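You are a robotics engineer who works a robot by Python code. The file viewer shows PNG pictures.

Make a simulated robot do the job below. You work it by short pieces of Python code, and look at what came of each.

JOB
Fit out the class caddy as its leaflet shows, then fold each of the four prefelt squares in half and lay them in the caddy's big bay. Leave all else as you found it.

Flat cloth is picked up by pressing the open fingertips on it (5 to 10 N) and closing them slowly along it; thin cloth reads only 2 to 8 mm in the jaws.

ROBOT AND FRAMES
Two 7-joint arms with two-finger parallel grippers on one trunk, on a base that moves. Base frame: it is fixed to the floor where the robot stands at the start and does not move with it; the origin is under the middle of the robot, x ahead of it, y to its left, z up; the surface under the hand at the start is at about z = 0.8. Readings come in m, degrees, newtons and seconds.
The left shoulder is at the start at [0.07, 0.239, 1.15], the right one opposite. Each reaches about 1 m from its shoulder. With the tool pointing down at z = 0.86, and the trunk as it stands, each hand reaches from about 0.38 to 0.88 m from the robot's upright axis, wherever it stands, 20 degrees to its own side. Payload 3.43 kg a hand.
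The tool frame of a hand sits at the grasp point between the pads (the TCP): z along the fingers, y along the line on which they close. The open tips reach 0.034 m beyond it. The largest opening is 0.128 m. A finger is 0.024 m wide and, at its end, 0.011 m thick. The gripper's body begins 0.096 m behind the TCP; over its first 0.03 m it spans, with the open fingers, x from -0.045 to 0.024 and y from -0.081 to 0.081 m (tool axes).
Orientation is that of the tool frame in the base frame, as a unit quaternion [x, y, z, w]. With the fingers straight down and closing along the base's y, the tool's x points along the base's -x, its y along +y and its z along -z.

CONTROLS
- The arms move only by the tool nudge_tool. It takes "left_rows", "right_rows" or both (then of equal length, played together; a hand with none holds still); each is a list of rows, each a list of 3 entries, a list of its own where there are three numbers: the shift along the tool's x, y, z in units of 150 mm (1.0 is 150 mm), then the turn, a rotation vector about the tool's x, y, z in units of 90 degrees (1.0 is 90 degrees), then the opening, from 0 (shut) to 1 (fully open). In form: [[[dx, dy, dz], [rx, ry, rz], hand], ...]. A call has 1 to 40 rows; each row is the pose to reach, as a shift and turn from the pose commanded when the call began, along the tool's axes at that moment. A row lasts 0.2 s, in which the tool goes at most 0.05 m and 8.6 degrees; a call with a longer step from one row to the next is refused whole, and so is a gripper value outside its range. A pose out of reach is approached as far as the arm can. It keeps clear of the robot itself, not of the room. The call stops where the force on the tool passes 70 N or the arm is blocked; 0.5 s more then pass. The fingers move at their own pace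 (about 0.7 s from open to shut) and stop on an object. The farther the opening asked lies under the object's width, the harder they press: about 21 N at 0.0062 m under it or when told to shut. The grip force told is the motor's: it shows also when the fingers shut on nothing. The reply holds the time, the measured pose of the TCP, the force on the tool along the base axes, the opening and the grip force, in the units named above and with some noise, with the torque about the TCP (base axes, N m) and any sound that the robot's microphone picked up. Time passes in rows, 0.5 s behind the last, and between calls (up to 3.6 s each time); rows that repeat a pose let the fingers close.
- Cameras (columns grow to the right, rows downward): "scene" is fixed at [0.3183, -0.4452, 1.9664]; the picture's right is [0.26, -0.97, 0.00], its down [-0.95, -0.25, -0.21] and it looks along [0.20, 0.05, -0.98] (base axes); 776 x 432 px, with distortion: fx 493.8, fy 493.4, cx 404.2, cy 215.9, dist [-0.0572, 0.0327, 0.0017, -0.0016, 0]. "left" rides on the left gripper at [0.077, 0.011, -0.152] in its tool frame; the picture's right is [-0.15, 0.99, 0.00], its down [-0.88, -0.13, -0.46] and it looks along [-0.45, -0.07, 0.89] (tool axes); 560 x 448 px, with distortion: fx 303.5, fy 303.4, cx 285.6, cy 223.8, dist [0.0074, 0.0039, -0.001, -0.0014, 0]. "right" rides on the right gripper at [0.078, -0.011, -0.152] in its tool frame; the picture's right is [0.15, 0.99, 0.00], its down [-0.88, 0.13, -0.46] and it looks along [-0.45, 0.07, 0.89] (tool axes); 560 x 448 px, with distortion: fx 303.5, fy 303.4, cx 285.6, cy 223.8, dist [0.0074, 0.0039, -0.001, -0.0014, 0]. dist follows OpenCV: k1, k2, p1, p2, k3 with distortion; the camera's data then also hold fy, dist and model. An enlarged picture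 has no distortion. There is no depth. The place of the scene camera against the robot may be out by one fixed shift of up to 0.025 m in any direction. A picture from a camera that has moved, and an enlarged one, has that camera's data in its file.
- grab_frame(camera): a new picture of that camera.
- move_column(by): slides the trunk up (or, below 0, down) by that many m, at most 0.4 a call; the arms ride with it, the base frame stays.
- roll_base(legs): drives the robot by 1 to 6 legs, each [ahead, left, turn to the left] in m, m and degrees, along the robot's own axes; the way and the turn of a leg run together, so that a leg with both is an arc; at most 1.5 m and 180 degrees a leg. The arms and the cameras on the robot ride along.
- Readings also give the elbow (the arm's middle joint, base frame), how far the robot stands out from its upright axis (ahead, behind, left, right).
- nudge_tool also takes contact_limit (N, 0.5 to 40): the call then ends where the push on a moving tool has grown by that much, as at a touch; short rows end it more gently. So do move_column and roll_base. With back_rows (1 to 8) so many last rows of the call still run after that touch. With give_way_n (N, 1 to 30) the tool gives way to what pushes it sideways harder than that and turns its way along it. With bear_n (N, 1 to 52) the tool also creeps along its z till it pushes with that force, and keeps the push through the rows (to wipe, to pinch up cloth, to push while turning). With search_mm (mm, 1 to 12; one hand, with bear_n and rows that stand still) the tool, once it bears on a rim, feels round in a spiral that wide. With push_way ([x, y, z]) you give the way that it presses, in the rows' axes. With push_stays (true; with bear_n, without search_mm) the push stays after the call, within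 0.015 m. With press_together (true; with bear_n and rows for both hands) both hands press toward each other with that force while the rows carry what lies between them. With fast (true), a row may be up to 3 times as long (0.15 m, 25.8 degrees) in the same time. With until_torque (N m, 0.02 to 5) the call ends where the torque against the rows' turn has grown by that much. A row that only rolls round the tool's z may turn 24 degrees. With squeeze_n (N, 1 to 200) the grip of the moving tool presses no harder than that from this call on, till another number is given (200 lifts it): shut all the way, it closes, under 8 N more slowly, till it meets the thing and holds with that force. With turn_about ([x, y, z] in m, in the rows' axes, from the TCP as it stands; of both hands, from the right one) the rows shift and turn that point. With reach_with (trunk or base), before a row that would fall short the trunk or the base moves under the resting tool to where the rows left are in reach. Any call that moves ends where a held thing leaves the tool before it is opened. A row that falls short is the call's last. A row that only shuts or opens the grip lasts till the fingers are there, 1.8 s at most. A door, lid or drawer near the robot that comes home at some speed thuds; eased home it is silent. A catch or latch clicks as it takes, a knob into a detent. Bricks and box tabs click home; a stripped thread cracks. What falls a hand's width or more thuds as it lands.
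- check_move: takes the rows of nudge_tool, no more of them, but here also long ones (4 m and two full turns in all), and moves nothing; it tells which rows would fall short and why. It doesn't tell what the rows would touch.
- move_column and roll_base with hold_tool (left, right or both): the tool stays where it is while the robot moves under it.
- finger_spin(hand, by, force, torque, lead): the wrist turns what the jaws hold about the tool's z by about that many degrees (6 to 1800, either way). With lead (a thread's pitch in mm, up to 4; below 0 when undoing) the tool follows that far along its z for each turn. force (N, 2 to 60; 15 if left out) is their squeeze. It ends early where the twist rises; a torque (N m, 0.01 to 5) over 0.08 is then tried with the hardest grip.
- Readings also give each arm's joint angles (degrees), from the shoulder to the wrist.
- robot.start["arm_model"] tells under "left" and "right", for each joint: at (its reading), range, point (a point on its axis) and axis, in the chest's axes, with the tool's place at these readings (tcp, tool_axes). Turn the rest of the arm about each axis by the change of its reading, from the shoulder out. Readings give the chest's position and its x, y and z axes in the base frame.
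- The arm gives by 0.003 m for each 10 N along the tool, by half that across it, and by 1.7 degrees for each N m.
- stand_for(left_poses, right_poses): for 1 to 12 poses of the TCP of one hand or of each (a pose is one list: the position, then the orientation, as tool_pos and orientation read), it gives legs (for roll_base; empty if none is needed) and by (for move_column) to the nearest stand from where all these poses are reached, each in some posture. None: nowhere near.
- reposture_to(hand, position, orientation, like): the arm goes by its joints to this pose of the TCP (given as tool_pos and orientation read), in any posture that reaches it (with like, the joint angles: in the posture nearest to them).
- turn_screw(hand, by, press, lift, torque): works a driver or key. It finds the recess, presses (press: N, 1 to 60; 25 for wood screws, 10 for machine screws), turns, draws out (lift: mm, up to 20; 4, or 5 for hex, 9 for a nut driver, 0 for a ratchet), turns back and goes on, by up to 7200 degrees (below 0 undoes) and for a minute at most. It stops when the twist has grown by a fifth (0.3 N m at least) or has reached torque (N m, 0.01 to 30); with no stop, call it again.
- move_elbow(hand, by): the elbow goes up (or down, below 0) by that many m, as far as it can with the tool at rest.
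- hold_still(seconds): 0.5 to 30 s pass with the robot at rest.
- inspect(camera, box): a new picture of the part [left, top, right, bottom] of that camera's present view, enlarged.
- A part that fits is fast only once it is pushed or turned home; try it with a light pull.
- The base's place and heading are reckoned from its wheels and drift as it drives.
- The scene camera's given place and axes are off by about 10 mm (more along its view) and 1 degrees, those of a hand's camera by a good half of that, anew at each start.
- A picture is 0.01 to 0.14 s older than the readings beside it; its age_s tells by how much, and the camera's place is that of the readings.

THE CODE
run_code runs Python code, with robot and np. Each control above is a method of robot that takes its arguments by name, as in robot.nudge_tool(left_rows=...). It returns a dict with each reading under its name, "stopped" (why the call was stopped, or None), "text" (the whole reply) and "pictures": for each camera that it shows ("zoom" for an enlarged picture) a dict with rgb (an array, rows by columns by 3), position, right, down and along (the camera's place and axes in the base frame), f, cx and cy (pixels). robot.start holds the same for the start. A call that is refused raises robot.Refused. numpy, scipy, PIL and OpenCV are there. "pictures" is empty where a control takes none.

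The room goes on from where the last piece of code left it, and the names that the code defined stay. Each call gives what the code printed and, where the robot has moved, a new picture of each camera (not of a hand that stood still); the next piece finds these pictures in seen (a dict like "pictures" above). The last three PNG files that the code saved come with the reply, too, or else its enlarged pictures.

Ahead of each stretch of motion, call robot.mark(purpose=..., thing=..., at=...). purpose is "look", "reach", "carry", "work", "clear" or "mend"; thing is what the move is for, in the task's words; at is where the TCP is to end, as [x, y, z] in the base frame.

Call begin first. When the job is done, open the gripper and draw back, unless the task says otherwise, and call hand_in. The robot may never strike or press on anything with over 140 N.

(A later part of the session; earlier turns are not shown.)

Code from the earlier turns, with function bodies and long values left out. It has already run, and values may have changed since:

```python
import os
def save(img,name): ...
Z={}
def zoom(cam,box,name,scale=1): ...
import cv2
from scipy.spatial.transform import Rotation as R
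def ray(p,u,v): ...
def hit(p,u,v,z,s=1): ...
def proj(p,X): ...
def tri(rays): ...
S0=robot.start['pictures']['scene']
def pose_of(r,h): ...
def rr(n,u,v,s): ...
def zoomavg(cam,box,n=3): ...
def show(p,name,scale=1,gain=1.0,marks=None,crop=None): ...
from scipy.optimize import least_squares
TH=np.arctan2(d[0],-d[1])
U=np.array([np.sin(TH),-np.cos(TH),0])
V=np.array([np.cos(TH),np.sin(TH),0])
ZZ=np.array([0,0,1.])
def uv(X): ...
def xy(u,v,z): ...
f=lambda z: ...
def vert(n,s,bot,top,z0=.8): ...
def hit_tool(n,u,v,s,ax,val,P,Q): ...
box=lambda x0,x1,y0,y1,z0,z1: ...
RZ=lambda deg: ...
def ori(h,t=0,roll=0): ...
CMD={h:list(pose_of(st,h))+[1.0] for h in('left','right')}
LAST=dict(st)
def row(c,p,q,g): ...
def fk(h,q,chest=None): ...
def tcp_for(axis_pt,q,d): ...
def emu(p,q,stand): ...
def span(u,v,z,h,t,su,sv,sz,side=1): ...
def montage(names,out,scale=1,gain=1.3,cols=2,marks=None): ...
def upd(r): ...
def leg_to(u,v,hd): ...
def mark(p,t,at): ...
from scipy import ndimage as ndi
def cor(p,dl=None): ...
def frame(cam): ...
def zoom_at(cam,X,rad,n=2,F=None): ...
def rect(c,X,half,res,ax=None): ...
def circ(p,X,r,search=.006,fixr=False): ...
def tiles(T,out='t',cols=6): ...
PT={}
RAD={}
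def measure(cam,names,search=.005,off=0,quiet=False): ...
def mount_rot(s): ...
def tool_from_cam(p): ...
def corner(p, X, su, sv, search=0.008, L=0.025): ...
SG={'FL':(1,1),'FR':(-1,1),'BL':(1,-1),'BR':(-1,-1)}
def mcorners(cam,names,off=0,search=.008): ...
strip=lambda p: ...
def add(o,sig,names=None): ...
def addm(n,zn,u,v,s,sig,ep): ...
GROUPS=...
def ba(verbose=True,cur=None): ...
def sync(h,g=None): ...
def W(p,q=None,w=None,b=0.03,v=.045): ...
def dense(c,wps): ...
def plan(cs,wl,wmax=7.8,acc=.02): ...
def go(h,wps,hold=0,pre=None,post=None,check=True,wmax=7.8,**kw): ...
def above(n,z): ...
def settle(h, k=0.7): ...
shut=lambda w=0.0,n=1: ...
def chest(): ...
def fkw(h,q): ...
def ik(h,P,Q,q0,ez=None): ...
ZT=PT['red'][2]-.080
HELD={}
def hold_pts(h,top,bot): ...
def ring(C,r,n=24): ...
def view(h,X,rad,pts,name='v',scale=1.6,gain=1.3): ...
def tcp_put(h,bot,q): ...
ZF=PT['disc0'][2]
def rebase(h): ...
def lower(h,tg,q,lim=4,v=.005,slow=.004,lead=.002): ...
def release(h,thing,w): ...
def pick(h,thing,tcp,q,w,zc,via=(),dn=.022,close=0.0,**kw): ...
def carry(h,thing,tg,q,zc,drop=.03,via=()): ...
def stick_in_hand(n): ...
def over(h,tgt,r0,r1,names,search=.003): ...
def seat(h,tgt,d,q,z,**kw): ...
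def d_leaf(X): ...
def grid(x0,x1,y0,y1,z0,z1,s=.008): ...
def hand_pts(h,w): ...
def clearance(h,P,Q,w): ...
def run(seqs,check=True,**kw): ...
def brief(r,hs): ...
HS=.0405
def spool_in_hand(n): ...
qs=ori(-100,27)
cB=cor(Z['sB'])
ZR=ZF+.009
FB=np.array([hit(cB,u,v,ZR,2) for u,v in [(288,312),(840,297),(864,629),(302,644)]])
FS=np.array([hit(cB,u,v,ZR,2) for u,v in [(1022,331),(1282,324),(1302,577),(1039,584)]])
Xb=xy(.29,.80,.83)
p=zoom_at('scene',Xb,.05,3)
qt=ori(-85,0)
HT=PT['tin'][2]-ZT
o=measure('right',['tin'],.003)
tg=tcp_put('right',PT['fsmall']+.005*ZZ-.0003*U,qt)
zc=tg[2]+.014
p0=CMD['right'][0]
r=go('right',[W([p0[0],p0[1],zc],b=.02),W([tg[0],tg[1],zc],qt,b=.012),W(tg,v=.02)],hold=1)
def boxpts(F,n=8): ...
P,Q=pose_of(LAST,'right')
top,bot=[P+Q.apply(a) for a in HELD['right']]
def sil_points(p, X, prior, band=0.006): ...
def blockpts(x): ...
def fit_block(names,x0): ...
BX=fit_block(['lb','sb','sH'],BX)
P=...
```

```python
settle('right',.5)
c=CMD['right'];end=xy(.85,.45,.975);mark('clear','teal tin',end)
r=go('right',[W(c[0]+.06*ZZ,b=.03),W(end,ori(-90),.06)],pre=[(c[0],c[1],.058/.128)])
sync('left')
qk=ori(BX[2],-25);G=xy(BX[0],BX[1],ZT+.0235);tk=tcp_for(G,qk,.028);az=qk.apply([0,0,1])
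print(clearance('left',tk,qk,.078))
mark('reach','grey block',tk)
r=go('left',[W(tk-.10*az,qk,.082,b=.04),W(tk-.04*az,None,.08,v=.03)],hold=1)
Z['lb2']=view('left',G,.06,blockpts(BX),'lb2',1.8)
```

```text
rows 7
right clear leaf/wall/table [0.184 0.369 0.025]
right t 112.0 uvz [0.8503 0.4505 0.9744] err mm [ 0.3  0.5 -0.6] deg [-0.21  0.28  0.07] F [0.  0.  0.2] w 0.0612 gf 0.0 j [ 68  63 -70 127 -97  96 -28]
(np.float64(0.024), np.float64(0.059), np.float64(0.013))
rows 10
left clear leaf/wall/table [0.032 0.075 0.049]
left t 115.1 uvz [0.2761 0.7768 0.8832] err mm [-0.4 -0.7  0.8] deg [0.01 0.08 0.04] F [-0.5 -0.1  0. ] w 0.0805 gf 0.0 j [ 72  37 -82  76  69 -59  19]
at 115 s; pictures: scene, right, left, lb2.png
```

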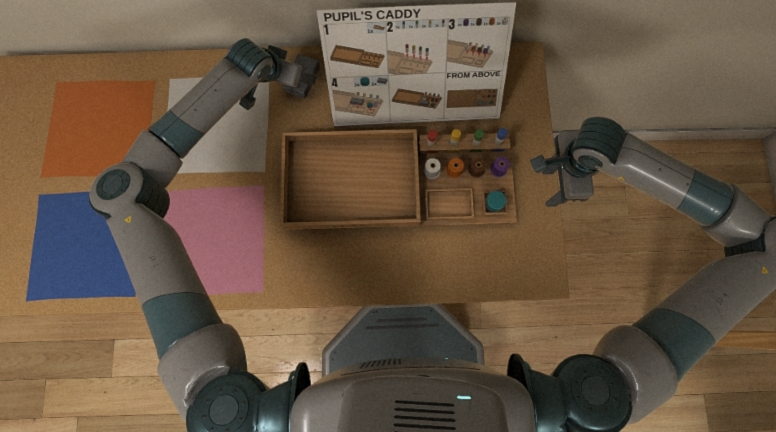

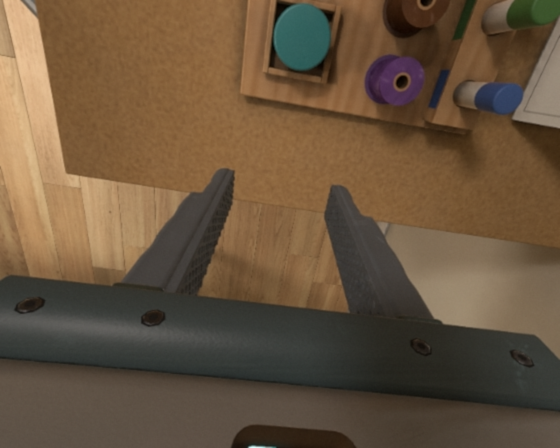

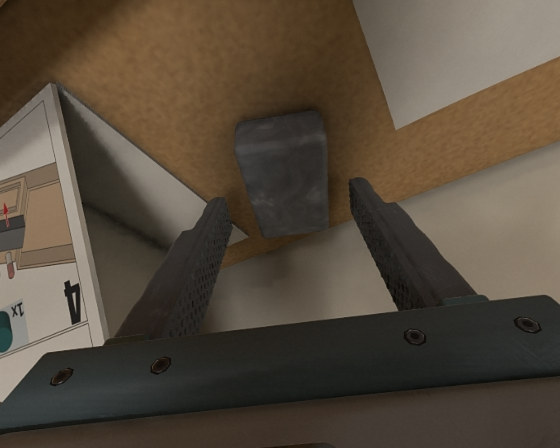

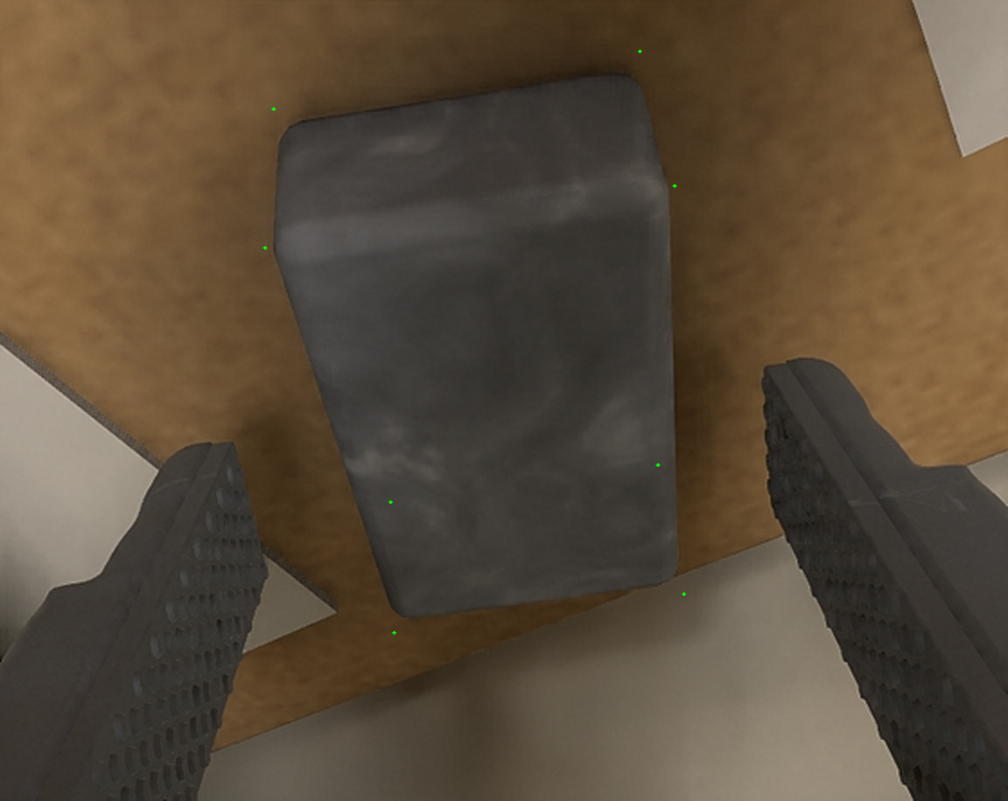

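```python
BX=fit_block(['lb','lb2','sb','sH'],BX)
settle('left',.6)
qk=ori(BX[2],-25);G=xy(BX[0],BX[1],ZT+.0235);tk=tcp_for(G,qk,.028)
r=go('left',[W(tk,qk,.076,v=.02)],hold=1,post=shut(0))
assert .052<r['left_gripper_width']<.064
P,Q=pose_of(LAST,'left');BPT=Q.inv().apply(blockpts(BX)-P);hold_pts('left',xy(BX[0],BX[1],ZT+BX[5]),xy(BX[0],BX[1],ZT))
view('left',G,.06,blockpts(BX),'v0',1.5)
e_=(FB[1]-FB[0]+FB[2]-FB[3]);yaw=np.degrees(np.arctan2(e_@V,e_@U));print('frame yaw',yaw)
qk2=RZ(-90+yaw-BX[2])*Q
settle('left',.6);p0=CMD['left'][0]
tg=tcp_put('left',PT['fbig']+.006*ZZ,qk2);zc=p0[2]+.08
mark('carry','grey block',tg-.015*ZZ)
r=go('left',[W([*(p0-.008*U-.025*V)[:2],zc-.01],b=.03),W(xy(.27,.64,zc),ori(-32,-25),b=.08),W(xy(.44,.475,zc),ori(-78,-25),b=.08),W([tg[0],tg[1],zc-.006],qk2,b=.025),W(tg,v=.02)],hold=1)
P,Q=pose_of(LAST,'left');top,bot=[P+Q.apply(a) for a in HELD['left']];print(uv(bot-PT['fbig'])*1e3)
view('left',bot,.06,np.vstack([P+Q.apply(BPT),boxpts(FB,16)]),'v1',2)
```

```text
[  0.2876   0.804  -22.6455   0.0995   0.0599   0.0357   0.0059] 0.1258241017856364
rows 5
left clear leaf/wall/table [0.024 0.06  0.013]
left t 118.0 uvz [0.2834 0.7926 0.8474] err mm [ 0.3 -0.5  1.3] deg [0.15 0.15 0.03] F [-0.3 -0.3  1.6] w 0.0387 gf 18.9 j [ 71  33 -84  68  69 -56  16]
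Traceback (most recent call last):
  File "code42", line 6, in <module>
    assert .052<r['left_gripper_width']<.064
           ^^^^^^^^^^^^^^^^^^^^^^^^^^^^^^^^^
AssertionError
at 118 s; pictures: scene, left
```

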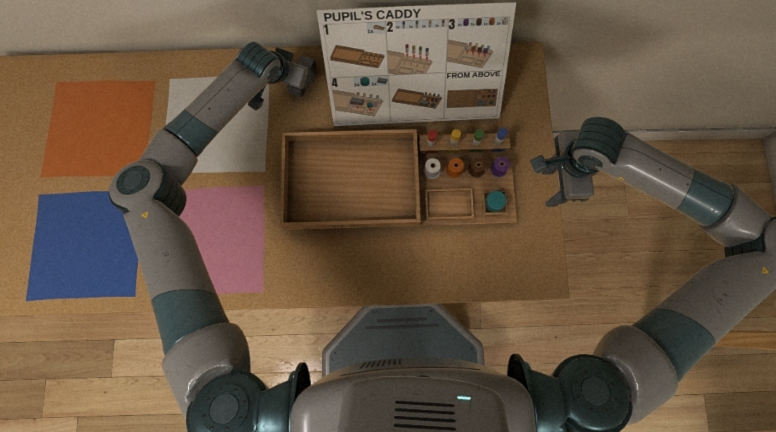

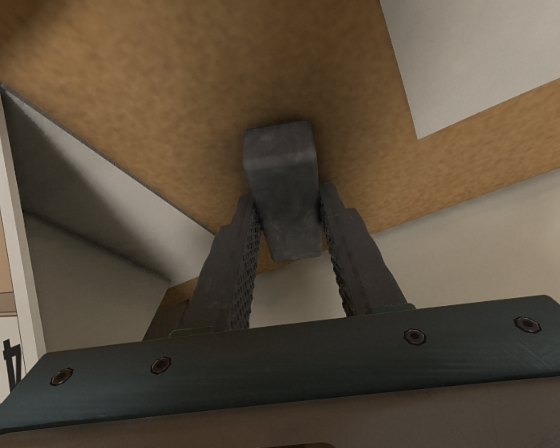

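```python
p=view('left',G,.06,blockpts(BX),'v0',1.8,1.8)
print(r['text'])
```

```text
time: 118.0
left_tool_pos: [0.8404, -0.0475, 0.8474]
left_orientation: [0.053, 0.975, -0.01, 0.217]
left_force: [-0.4, 0.2, 1.6]
left_mean force: [-0.27, 0.04, 0.46]
left_wrist_torque: [-0.06, -0.13, -0.02]
left_gripper_width: 0.0387
left_grip_force: 18.9
left_joint angles: [70.6, 33.2, -83.6, 68.5, 69.4, -55.6, 15.8]
left_elbow: [0.414, 0.041, 1.13]
right_tool_pos: [0.6725, -0.6883, 0.9743]
right_orientation: [0.598, 0.801, 0.0, -0.003]
right_force: [0.0, 0.3, 0.3]
right_mean force: [0.13, 0.04, 0.18]
right_wrist_torque: [-0.04, 0.03, 0.01]
right_gripper_width: 0.0612
right_grip_force: 0.0
right_joint angles: [68.4, 63.0, -70.0, 127.2, -97.2, 96.1, -28.1]
right_elbow: [0.57, -1.011, 1.18]
left joints allow a turn about the tool's z of: [190.0, -220.0]
trunk travel left (down, up): [-0.731, 0.209]
robot x, y, heading: [0.1338, -0.5057, 16.3]
stands out: [0.84, 0.3, 0.52, 0.68]
chest position: [0.1354, -0.5061, 1.2509]
chest axes: [[0.9599, 0.2803, -0.0038], [-0.2803, 0.9599, 0.0005], [0.0038, 0.0005, 1.0]]
at 118 s; pictures: v0.png
```

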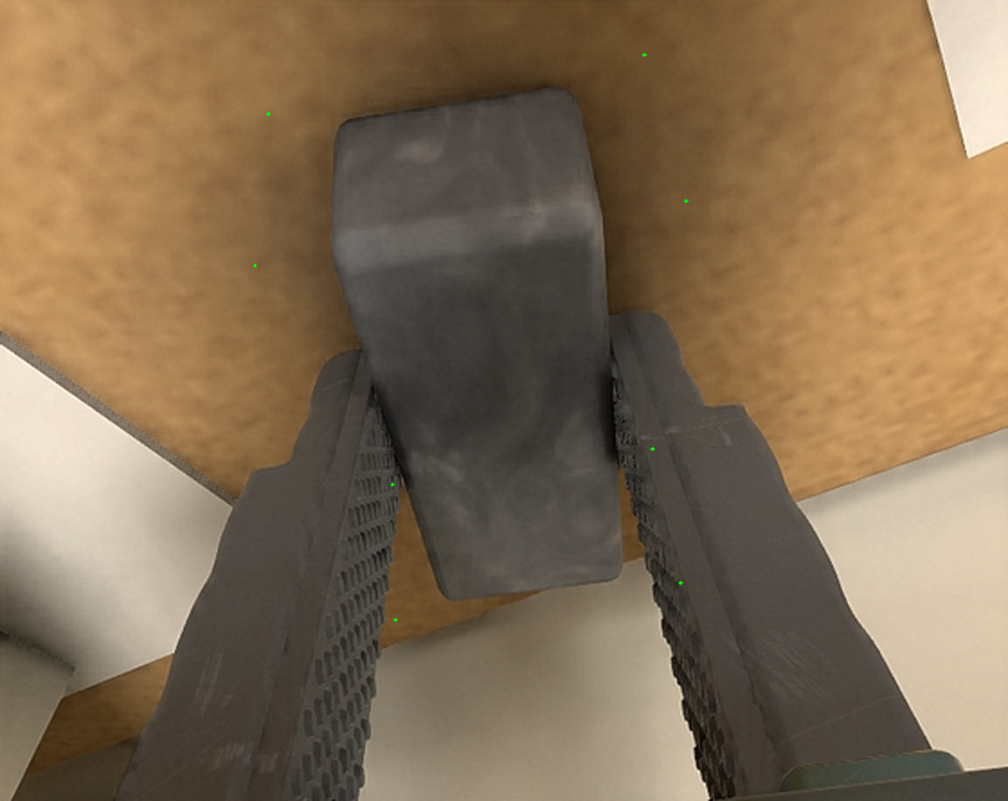

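```python
P,Q=pose_of(LAST,'left');BXs=BX.copy();BXs[4]=.049;BPT=Q.inv().apply(blockpts(BXs)-P);hold_pts('left',xy(BX[0],BX[1],ZT+BX[5]),xy(BX[0],BX[1],ZT))
e_=(FB[1]-FB[0]+FB[2]-FB[3]);yaw=np.degrees(np.arctan2(e_@V,e_@U));print('frame yaw',yaw)
qk2=ori(-90+yaw,-25)
settle('left',.6);p0=CMD['left'][0];CMD['left'][2]=.046/.128
tg=tcp_put('left',PT['fbig']+.006*ZZ,qk2);zc=p0[2]+.08
mark('carry','grey block',tg-.015*ZZ)
r=go('left',[W([*(p0-.008*U-.025*V)[:2],zc-.01],b=.03),W(xy(.27,.64,zc),ori(-32,-25),b=.08),W(xy(.44,.475,zc),ori(-78,-25),b=.08),W([tg[0],tg[1],zc-.006],qk2,b=.025),W(tg,v=.02)],hold=1)
P,Q=pose_of(LAST,'left');top,bot=[P+Q.apply(a) for a in HELD['left']];print(uv(bot-PT['fbig'])*1e3)
p=view('left',bot,.06,np.vstack([P+Q.apply(BPT),boxpts(FB,16)]),'v1',2)
```

```text
in hand (array([-0.0049,  0.0005,  0.0183]), array([0.0102, 0.0003, 0.0506]))
frame yaw -0.580232562339202
rows 19
left clear leaf/wall/table [0.028 0.07  0.025]
left t 122.3 uvz [0.6319 0.4516 0.8768] err mm [-0.2 -1.   1.1] deg [-0.03 -0.23 -0.12] F [-0.2  1.3 -0.4] w 0.0471 gf 5.2 j [ 70  17 -92 111  67 -64   5]
[ 0.0431 -1.0133  7.1642]
at 122 s; pictures: scene, left, v1.png
```

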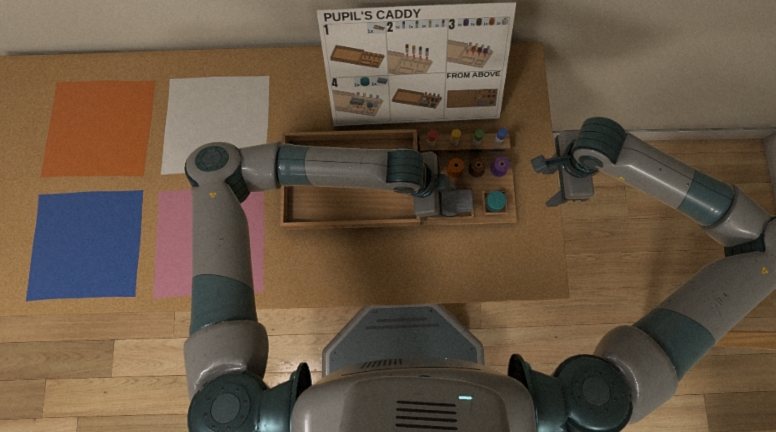

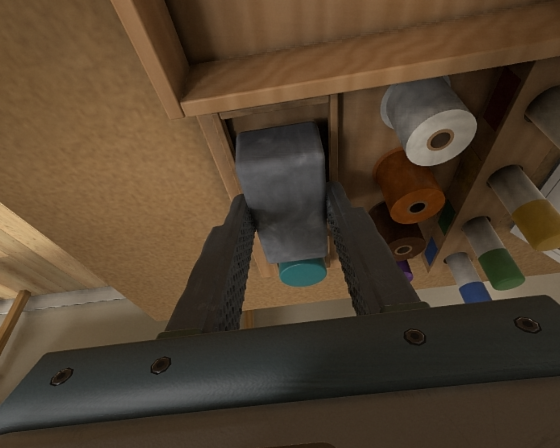

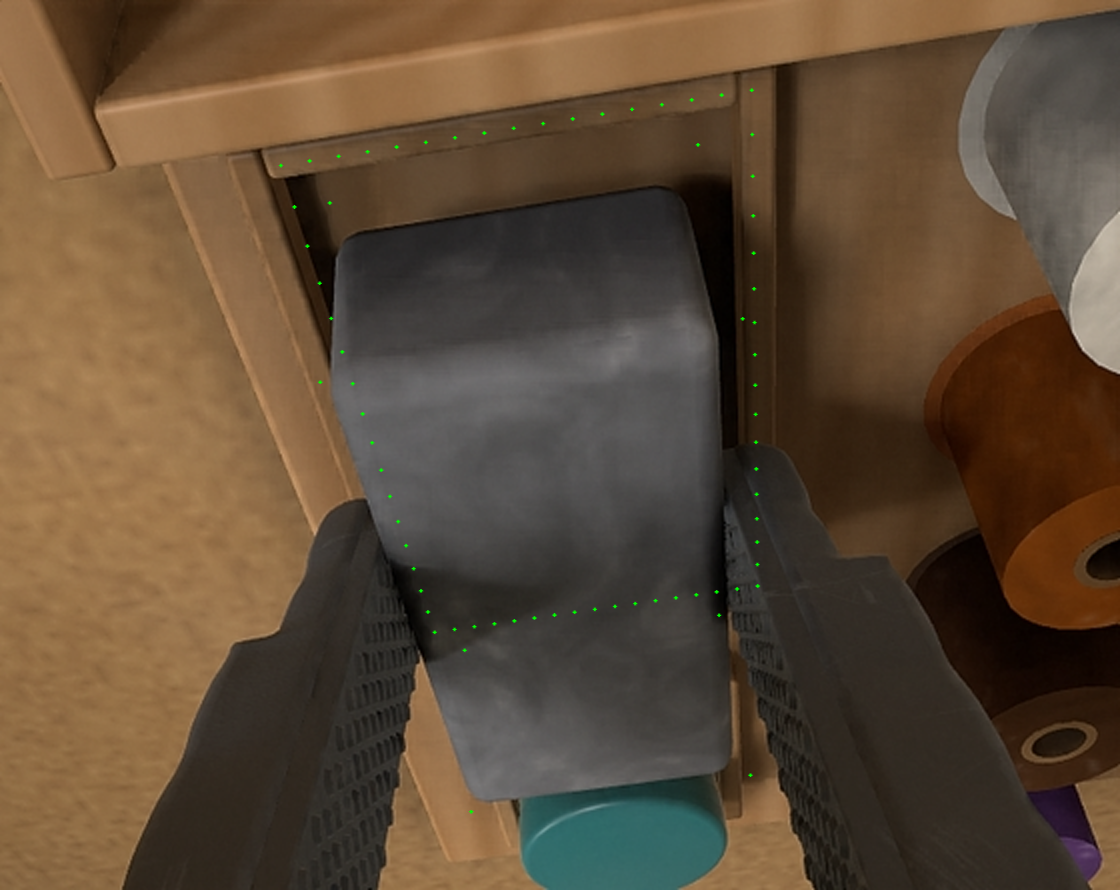

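```python
p=Z['v1'];c=cor(p)
for (u,v),F in zip([(287,177),(738,104)],[FB[3],FB[0]]):
    print([ (uv(hit(c,u,v,z,2)-F)*1e3).round(1) for z in (ZR,ZR-.001)])
PT['brownP']=PT['disc2']+HS*ZZ;RAD['brownP']=.005
o=measure('left',['whiteP','orangeP','brownP'],.004)
oo=measure('scene',['orangeP','brownP'],.003)
BP=P+Q.apply(BPT);S=sil_points(p,bot,BP,.005)
S=np.vstack([S,(np.array([(560,794),(620,788),(690,777)])+.5)/2-.5])
RY=[ray(c,*s) for s in S];O=np.array([r[0] for r in RY]);D=np.array([r[1] for r in RY]);C0=(top+bot)/2
def f(x):
    Rb=RZ(np.degrees(TH)-90+yaw+x[3])*R.from_euler('y',x[4],degrees=True);Ri=Rb.inv();o=Ri.apply(O-C0-xy(*x[:3]));d=Ri.apply(D);t=-(o*d).sum(1)[:,None]+np.linspace(-.07,.07,281)
    q=np.abs(o[:,None]+t[...,None]*d[:,None])-(np.array([BX[3],x[5],BX[5]])/2-BX[6]);sd=np.linalg.norm(np.maximum(q,0),axis=-1)+np.minimum(q.max(-1),0)-BX[6]
    return np.r_[sd.min(1)/.0003,x[:3]/.001,x[4]/3]
s=least_squares(f,[0,0,0,0,0,.049],loss='cauchy',x_scale=[.001,.001,.001,1,1,.001]);print(s.x,np.median(np.abs(s.fun))*.3)
show(p,'v1',1.6,1.5,marks=S)
q_=zoom_at('scene',PT['fbig'],.06,3);show(q_,'v2',1.6,1.5,marks=proj(cor(q_),np.vstack([BP,boxpts(FB,10)])))
os.remove('t_scene.png')
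```

```text
[array([ 1.9,  0.3, -0. ]), array([ 2.5,  0.1, -1. ])]
[array([ 1.7, -1.8, -0. ]), array([ 2.3, -1.7, -1. ])]
left whiteP d(mm) [ 1.  -1.7] r 5.08 inl 1.0
left orangeP d(mm) [ 1.7 -2.3] r 5.07 inl 1.0
left brownP d(mm) [ 0.3 -2.6] r 5.07 inl 1.0
scene orangeP d(mm) [ 0.3 -0.3] r 4.95 inl 1.0
scene brownP d(mm) [-0.9 -0.6] r 4.97 inl 1.0
[ 0.0004 -0.001   0.0005  0.3746 -1.2134  0.0479] 0.06042709293197641
at 122 s; pictures: t_left.png, v1.png, v2.png
```

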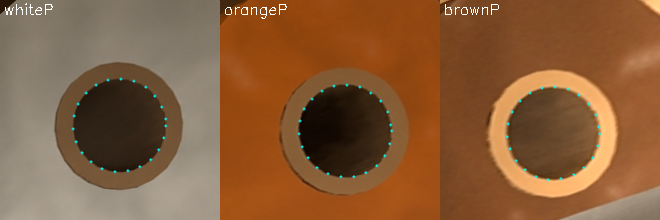

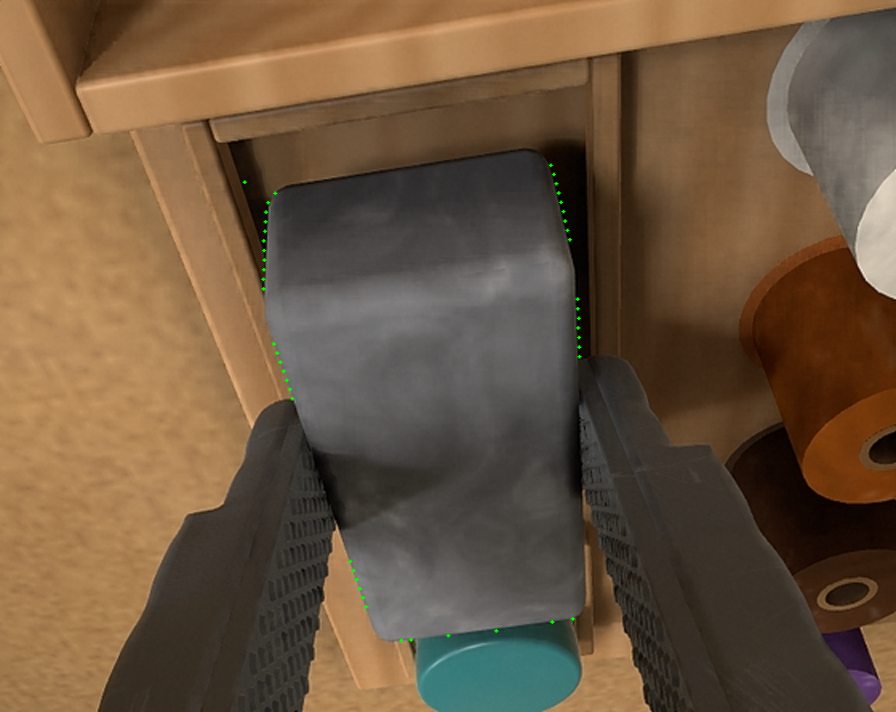

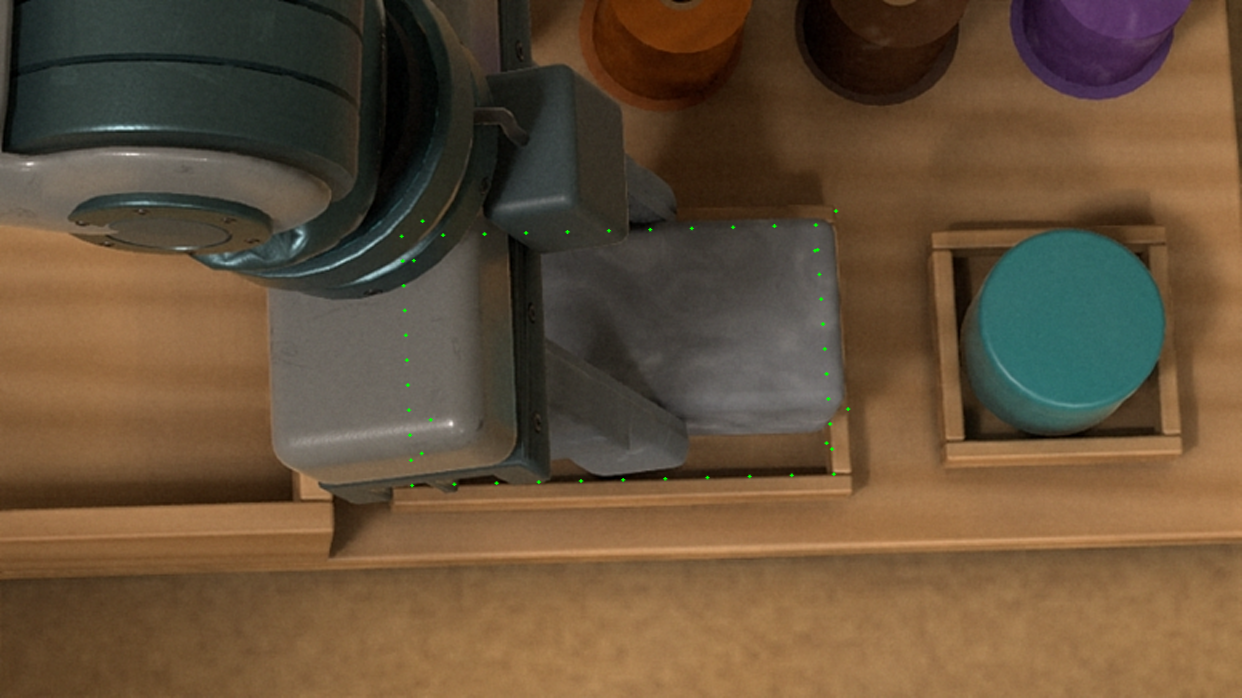

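```python
zb=seat('left','fbig',.0007*U+.0002*V,qk2,ZF-.0018,v=.005)
assert zb<ZF+.0025
settle('left',.5)
c=CMD['left'];mark('clear','grey block',c[0])
r=run({'left':[(c[0],c[1],w/.128) for w in(.052,.058,.064,.074)]},check=False)
q_=zoom_at('scene',PT['fbig'],.08,3);show(q_,'v2',1.6,1.5)
```

```text
rows 6
left clear leaf/wall/table [0.187 0.369 0.026]
left t 123.9 uvz [0.632  0.4527 0.8593] err mm [-0.8 -0.1  0.4] deg [-0.03 -0.23 -0.12] F [-0.2  0.6  0.3] w 0.0471 gf 5.3 j [ 69  17 -93 110  66 -64   4]
bottom [0.6443 0.4528 0.8092] floor 0.8105
left clear leaf/wall/table [0.174 0.369 0.026]
left t 125.9 uvz [0.633  0.4528 0.8588] err mm [ 0.6  0.1 -0.3] deg [-0.11  0.4  -0.01] F [-0.7  1.1 -0.5] w 0.0737 gf 0.1 j [ 69  16 -93 109  66 -64   4]
at 126 s; pictures: scene, left, v2.png
```

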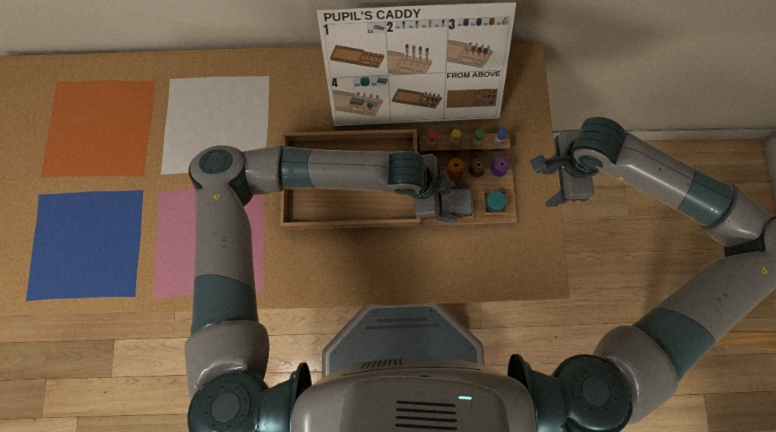

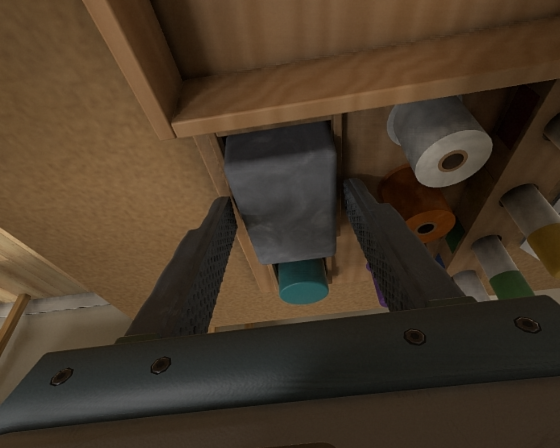

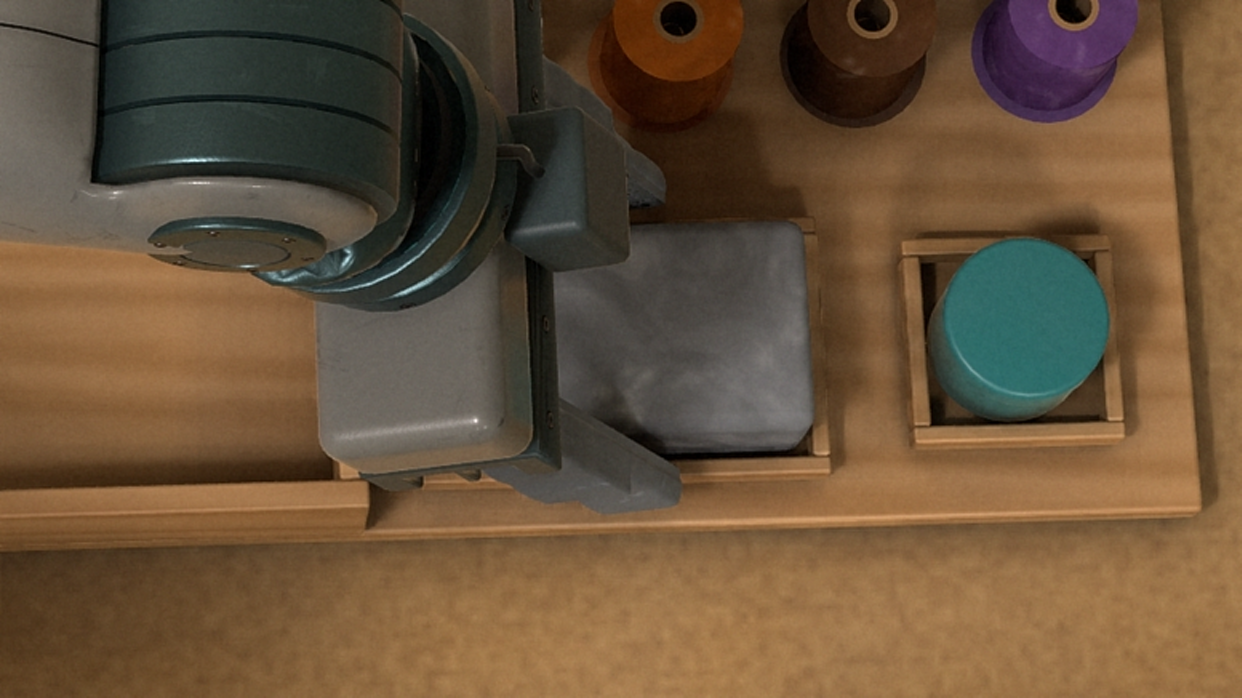

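```python
cS0=cor(dict(S0,cam='scene'));cz=cor(Z['z7'])
PT['pinkFL']=hit(cz,398,639,ZT+.001,1.6);PT['blueFR']=hit(cz,352,637,ZT+.001,1.6);PT['blueBL']=hit(cS0,38,192,ZT+.001);PT['orangeFL']=hit(cS0,41,177,ZT+.001);PT['orangeBR']=hit(cS0,154,80,ZT+.001)
nm=[c+k for c in('white','orange','blue') for k in SG]+['pinkFL','pinkFR']
o=mcorners('scene',nm)
for n in o: PT[n]=o[n]['C']
CL={}
for c in('pink','white','blue','orange'):
    A=np.array([PT[c+k] for k in('FL','FR','BR','BL')]);CL[c]=A;print(c,uv(A)[:,:2].round(4).tolist(),uv(A.mean(0)))
c9=cor(Z['z9']);ZB=ZT+.047
BAY=np.array([hit(c9,u,v,ZB,1.6) for u,v in [(223,600),(963,579),(946,98),(234,117)]]);print(uv(BAY),uv(BAY.mean(0)))
def test_stand(su,sv,dz,cloths,bay=True):
    stand=(*xy(su,sv,0)[:2],np.degrees(TH));res={}
    for c in cloths:
        cu,cv_=uv(CL[c].mean(0))[:2]
        seq=[(cu,cv_,.95,0),(cu,cv_,ZT+.034,0),(cu,cv_,1.02,0)]+([(.41,.56,1.02,-30),(.41,.55,.95,-35),(.41,.44,.85,-35)] if bay else [])
        rows={h+'_rows':[row(CMD[h],*emu(xy(u+s*.105,v,z-dz),ori(-90,0,ro),stand),.4) for u,v,z,ro in seq] for h,s in(('left',-1),('right',1))}
        t=robot.check_move(**rows)['text'];print(su,sv,dz,c,t[:330].replace('\n',' | '))
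for su,sv,dz in[(.24,-.02,0),(.15,-.02,-.05),(.08,0,-.05),(0.0,0,-.05)]: test_stand(su,sv,dz,['pink','white','blue','orange'])
```

```text
scene whiteFL [-0.1  0.1]
scene whiteFR [-9.3  3.1]
scene whiteBL [-0.1  0. ]
scene whiteBR [-0.2 -0. ]
scene orangeFL [-2.  -1.1]
scene orangeFR [0.1 0. ]
scene orangeBL [0.  0.1]
scene orangeBR [ 3.3 -1.2]
scene blueFL [-0. -0.]
scene blueFR [-0.3 -1.9]
scene blueBL [ 2.5 -6.2]
scene blueBR [-0.1 -0.1]
scene pinkFL [-1.9 -4.4]
scene pinkFR [0.  0.2]
pink [[-0.0614, 0.2554], [0.1981, 0.261], [0.1932, 0.5216], [-0.0665, 0.5162]] [0.0658 0.3886 0.7981]
white [[-0.0637, 0.5596], [0.1868, 0.5593], [0.2005, 0.8173], [-0.0595, 0.8206]] [0.066  0.6892 0.7981]
blue [[-0.3631, 0.2606], [-0.1035, 0.2615], [-0.1038, 0.5222], [-0.3632, 0.5211]] [-0.2334  0.3913  0.7982]
orange [[-0.365, 0.5648], [-0.1051, 0.5567], [-0.0964, 0.8175], [-0.3566, 0.8256]] [-0.2308  0.6912  0.7982]
[[0.2535 0.4163 0.8443]
 [0.562  0.4134 0.8443]
 [0.5645 0.6279 0.8443]
 [0.2557 0.6301 0.8443]] [0.4089 0.5219 0.8443]
0.24 -0.02 0 pink every row is in reach
0.24 -0.02 0 white every row is in reach
0.24 -0.02 0 blue right hand would fall short: row 1, 2, 3, 4 (row 1: joint 2 at its end (1 is at the shoulder); short by 0.07 m and 0.0 degrees; another posture of the arm reaches the last pose; with reach_with the robot looks for a place from which the rows are in reach)
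0.24 -0.02 0 orange right hand would fall short: row 1, 2, 3, 4 (row 1: joint 2 at its end (1 is at the shoulder); short by 0.152 m and 0.0 degrees; another posture of the arm reaches the last pose; with reach_with the robot looks for a place from which the rows are in reach)
0.15 -0.02 -0.05 pink every row is in reach
0.15 -0.02 -0.05 white every row is in reach
0.15 -0.02 -0.05 blue every row is in reach
0.15 -0.02 -0.05 orange right hand would fall short: row 1, 2, 3, 4 (row 1: joint 2 at its end (1 is at the shoulder); short by 0.075 m and 0.0 degrees; another posture of the arm reaches the last pose; with reach_with the robot looks for a place from which the rows are in reach)
0.08 0 -0.05 pink every row is in reach
0.08 0 -0.05 white every row is in reach
0.08 0 -0.05 blue every row is in reach
0.08 0 -0.05 orange right hand would fall short: row 1, 2, 3 (row 1: joint 2 at its end (1 is at the shoulder); short by 0.006 m and 0.0 degrees; another posture of the arm reaches the last pose; with reach_with the robot looks for a place from which the rows are in reach)
0.0 0 -0.05 pink left hand would fall short: row 4, 5, 6 (row 4: joint 2 at its end (1 is at the shoulder); short by 0.007 m and 1.0 degrees; no clear posture reaches the last pose from here; it does with the base -0.071 m ahead and -0.071 to the left; it does with the tool turned by [-12.0, -3.0, -9.0] degrees about the base axes; with reach_wi
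0.0 0 -0.05 white left hand would fall short: row 4, 5, 6 (row 4: joint 2 at its end (1 is at the shoulder); short by 0.007 m and 1.0 degrees; no clear posture reaches the last pose from here; it does with the base -0.071 m ahead and -0.071 to the left; it does with the tool turned by [-12.0, -3.0, -9.0] degrees about the base axes; with reach_wi
0.0 0 -0.05 blue left hand would fall short: row 4, 5, 6 (row 4: joint 2 at its end (1 is at the shoulder); short by 0.006 m and 0.0 degrees; no clear posture reaches the last pose from here; it does with the base -0.071 m ahead and -0.071 to the left; it does with the tool turned by [-12.0, -3.0, -9.0] degrees about the base axes; with reach_wi
0.0 0 -0.05 orange left hand would fall short: row 4, 5, 6 (row 4: joint 2 at its end (1 is at the shoulder); short by 0.006 m and 0.0 degrees; no clear posture reaches the last pose from here; it does with the base -0.071 m ahead and -0.071 to the left; it does with the tool turned by [-12.0, -3.0, -9.0] degrees about the base axes; with reach_wi
at 126 s; pictures: scene, c_scene.png
```

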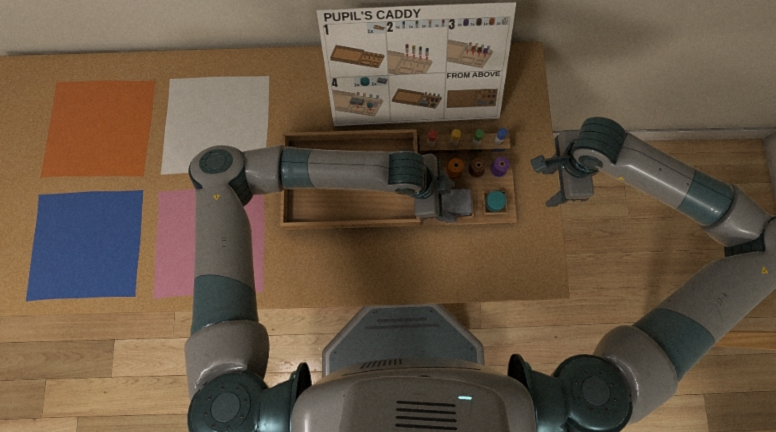

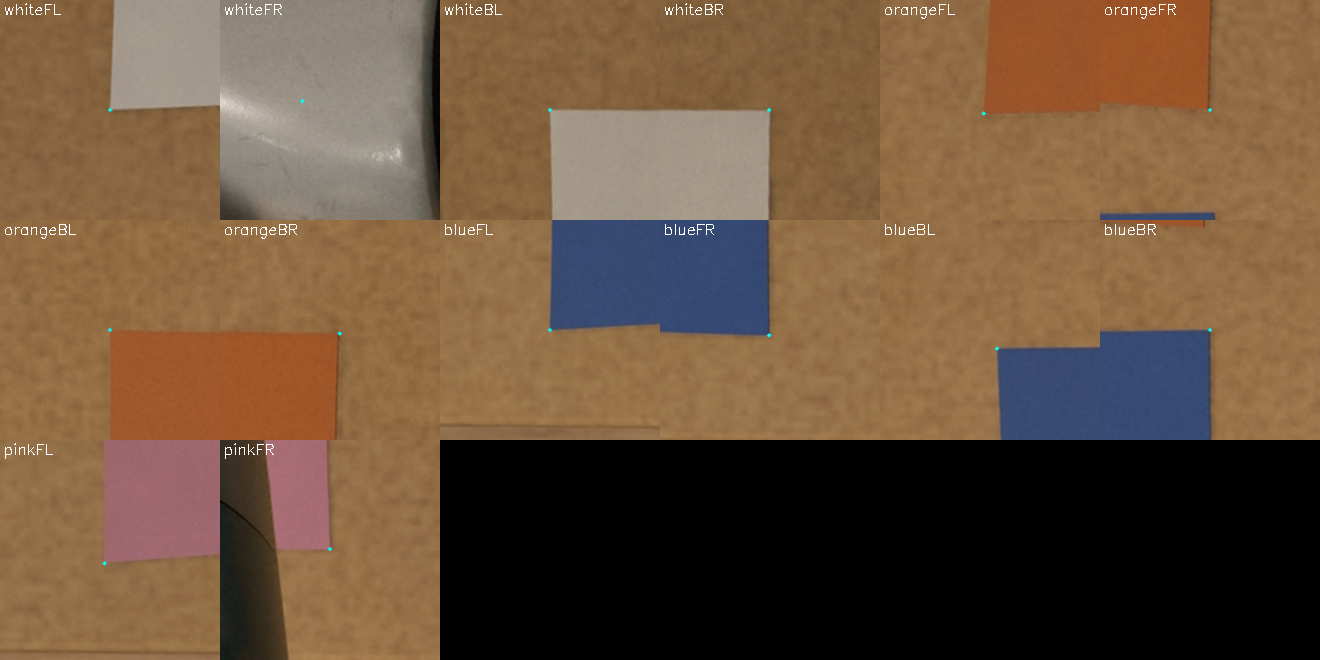

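```python
PT['whiteFR']=xy(.1961,.5562,ZT+.001);CL['white'][1]=PT['whiteFR']
for su,sv,dz in[(.05,0,-.05),(.04,0,0),(.05,0,0),(.055,0.01,0),(.05,0,-.1)]: test_stand(su,sv,dz,['pink','blue','orange'])
```

```text
0.05 0 -0.05 pink every row is in reach
0.05 0 -0.05 blue every row is in reach
0.05 0 -0.05 orange every row is in reach
0.04 0 0 pink every row is in reach
0.04 0 0 blue every row is in reach
0.04 0 0 orange every row is in reach
0.05 0 0 pink every row is in reach
0.05 0 0 blue every row is in reach
0.05 0 0 orange right hand would fall short: row 2 (row 2: joint 2 at its end (1 is at the shoulder); short by 0.011 m and 0.0 degrees; another posture of the arm reaches the last pose; with reach_with the robot looks for a place from which the rows are in reach)
0.055 0.01 0 pink every row is in reach
0.055 0.01 0 blue every row is in reach
0.055 0.01 0 orange every row is in reach
0.05 0 -0.1 pink every row is in reach
0.05 0 -0.1 blue every row is in reach
0.05 0 -0.1 orange every row is in reach
at 126 s; pictures: scene
```

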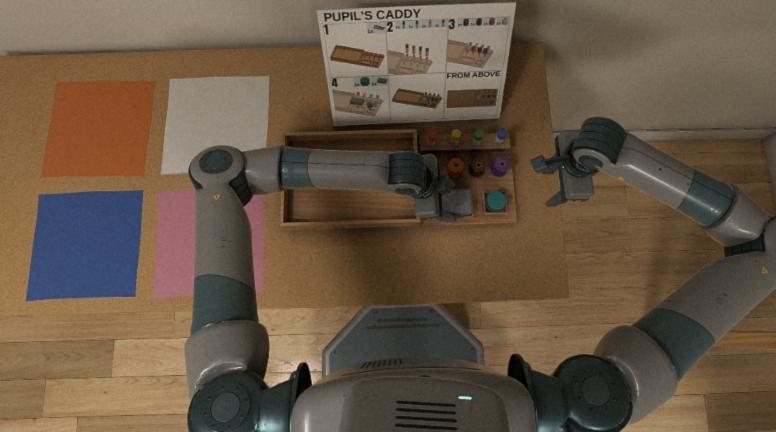

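```python
x,y,hd=LAST['robot x, y, heading'];b0=uv(np.array([x,y,0]));print(b0)
SU,SV=.045,.008
def pinch_pts(c,inset=.025):
    A=CL[c];l=(A[0]+A[3])/2;r_=(A[1]+A[2])/2;e=(r_-l)/np.linalg.norm(r_-l)
    return l+e*inset,r_-e*inset,np.degrees(np.arctan2(e@V,e@U))
pl,pr,yw=pinch_pts('pink');print(uv(pl),uv(pr),yw)
settle('left',.6);c=CMD['left']
end=xy(uv(pl)[0]-SU+b0[0],uv(pl)[1]-SV+b0[1],.94)
mark('clear','grey block',end)
r=go('left',[W(c[0]+.065*ZZ-.02*U,b=.03),W(end,ori(-90+yw),.06)])
mark('reach','pink prefelt square',np.r_[pl[:2],ZT+.034])
lg=leg_to(SU,SV,np.degrees(TH));print(lg)
r=upd(robot.roll_base(legs=[lg]));print(r['stopped'],r['robot x, y, heading']);sync('left');sync('right');brief(r,['left','right'])
```

```text
[ 0.5229 -0.0148  0.    ]
[-0.039   0.3863  0.7982] [0.1706 0.3908 0.7981] 1.2210716166271505
rows 8
left clear leaf/wall/table [0.174 0.369 0.037]
left t 128.7 uvz [0.4381 0.3634 0.9398] err mm [-0.8 -0.2 -0.2] deg [ 0.02  0.16 -0.  ] F [ 0.   0.4 -0.4] w 0.0603 gf 0.0 j [ 83  28 -97 137  78 -88  21]
[0.022195026779931095, 0.47791987489071375, 0.1379776686017138]
None [0.0149, -0.0417, 16.5]
left t 131.7 uvz [-0.0426  0.3823  0.94  ] err mm [0. 0. 0.] deg [0. 0. 0.] F [-0.2  0.6  0.3] w 0.0603 gf 0.1 j [ 83  28 -97 137  78 -88  21]
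right t 131.7 uvz [0.3695 0.4729 0.9738] err mm [0. 0. 0.] deg [0. 0. 0.] F [0.4 0.1 0.3] w 0.0612 gf 0.0 j [ 68  63 -70 127 -97  96 -28]
at 132 s; pictures: scene, right, left
```

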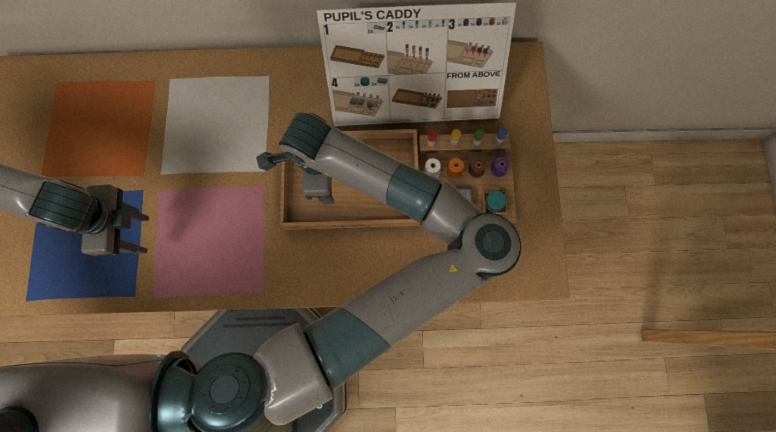

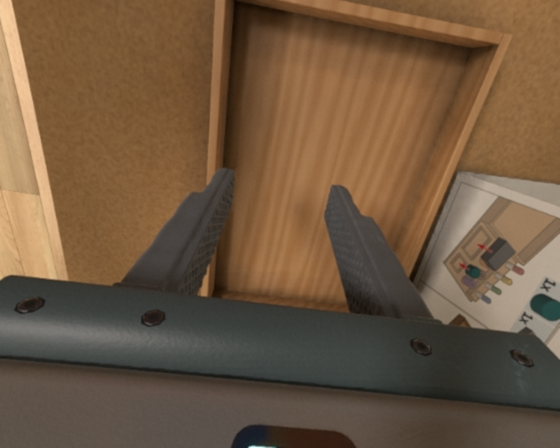

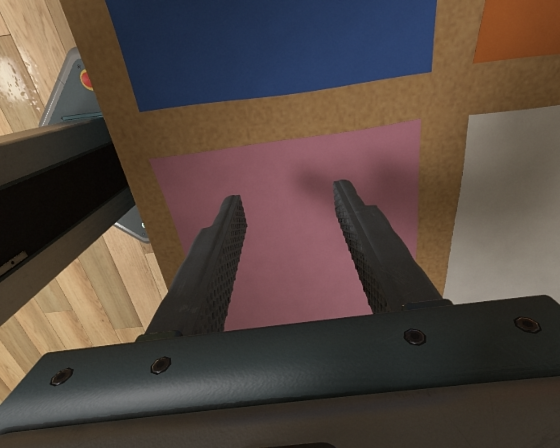

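```python
add(o,.0003,['whiteBL','whiteBR','orangeFL','orangeBR','blueFR','blueBL','pinkFL'])
GROUPS[-1]=[n for n in PT if n[-2:] in SG and n[:3]!='bay']
EPOCH=2
c2=mcorners('left',['pinkFL','pinkBL','blueFR','blueBR','whiteFL','orangeFR'],search=.012)
p=view('right',PT['bayBL'],.03,PT['bayBL'][None],'rb',2)
```

```text
left pinkFL [ 1.  -7.3]
left pinkBL [-0.7 -7.1]
left blueFR [ 0.8 -7.7]
left blueBR [-1.2 -7.5]
left whiteFL [-1.2 -7.3]
left orangeFR [-1.9 -7.6]
at 132 s; pictures: c_left.png, rb.png
```

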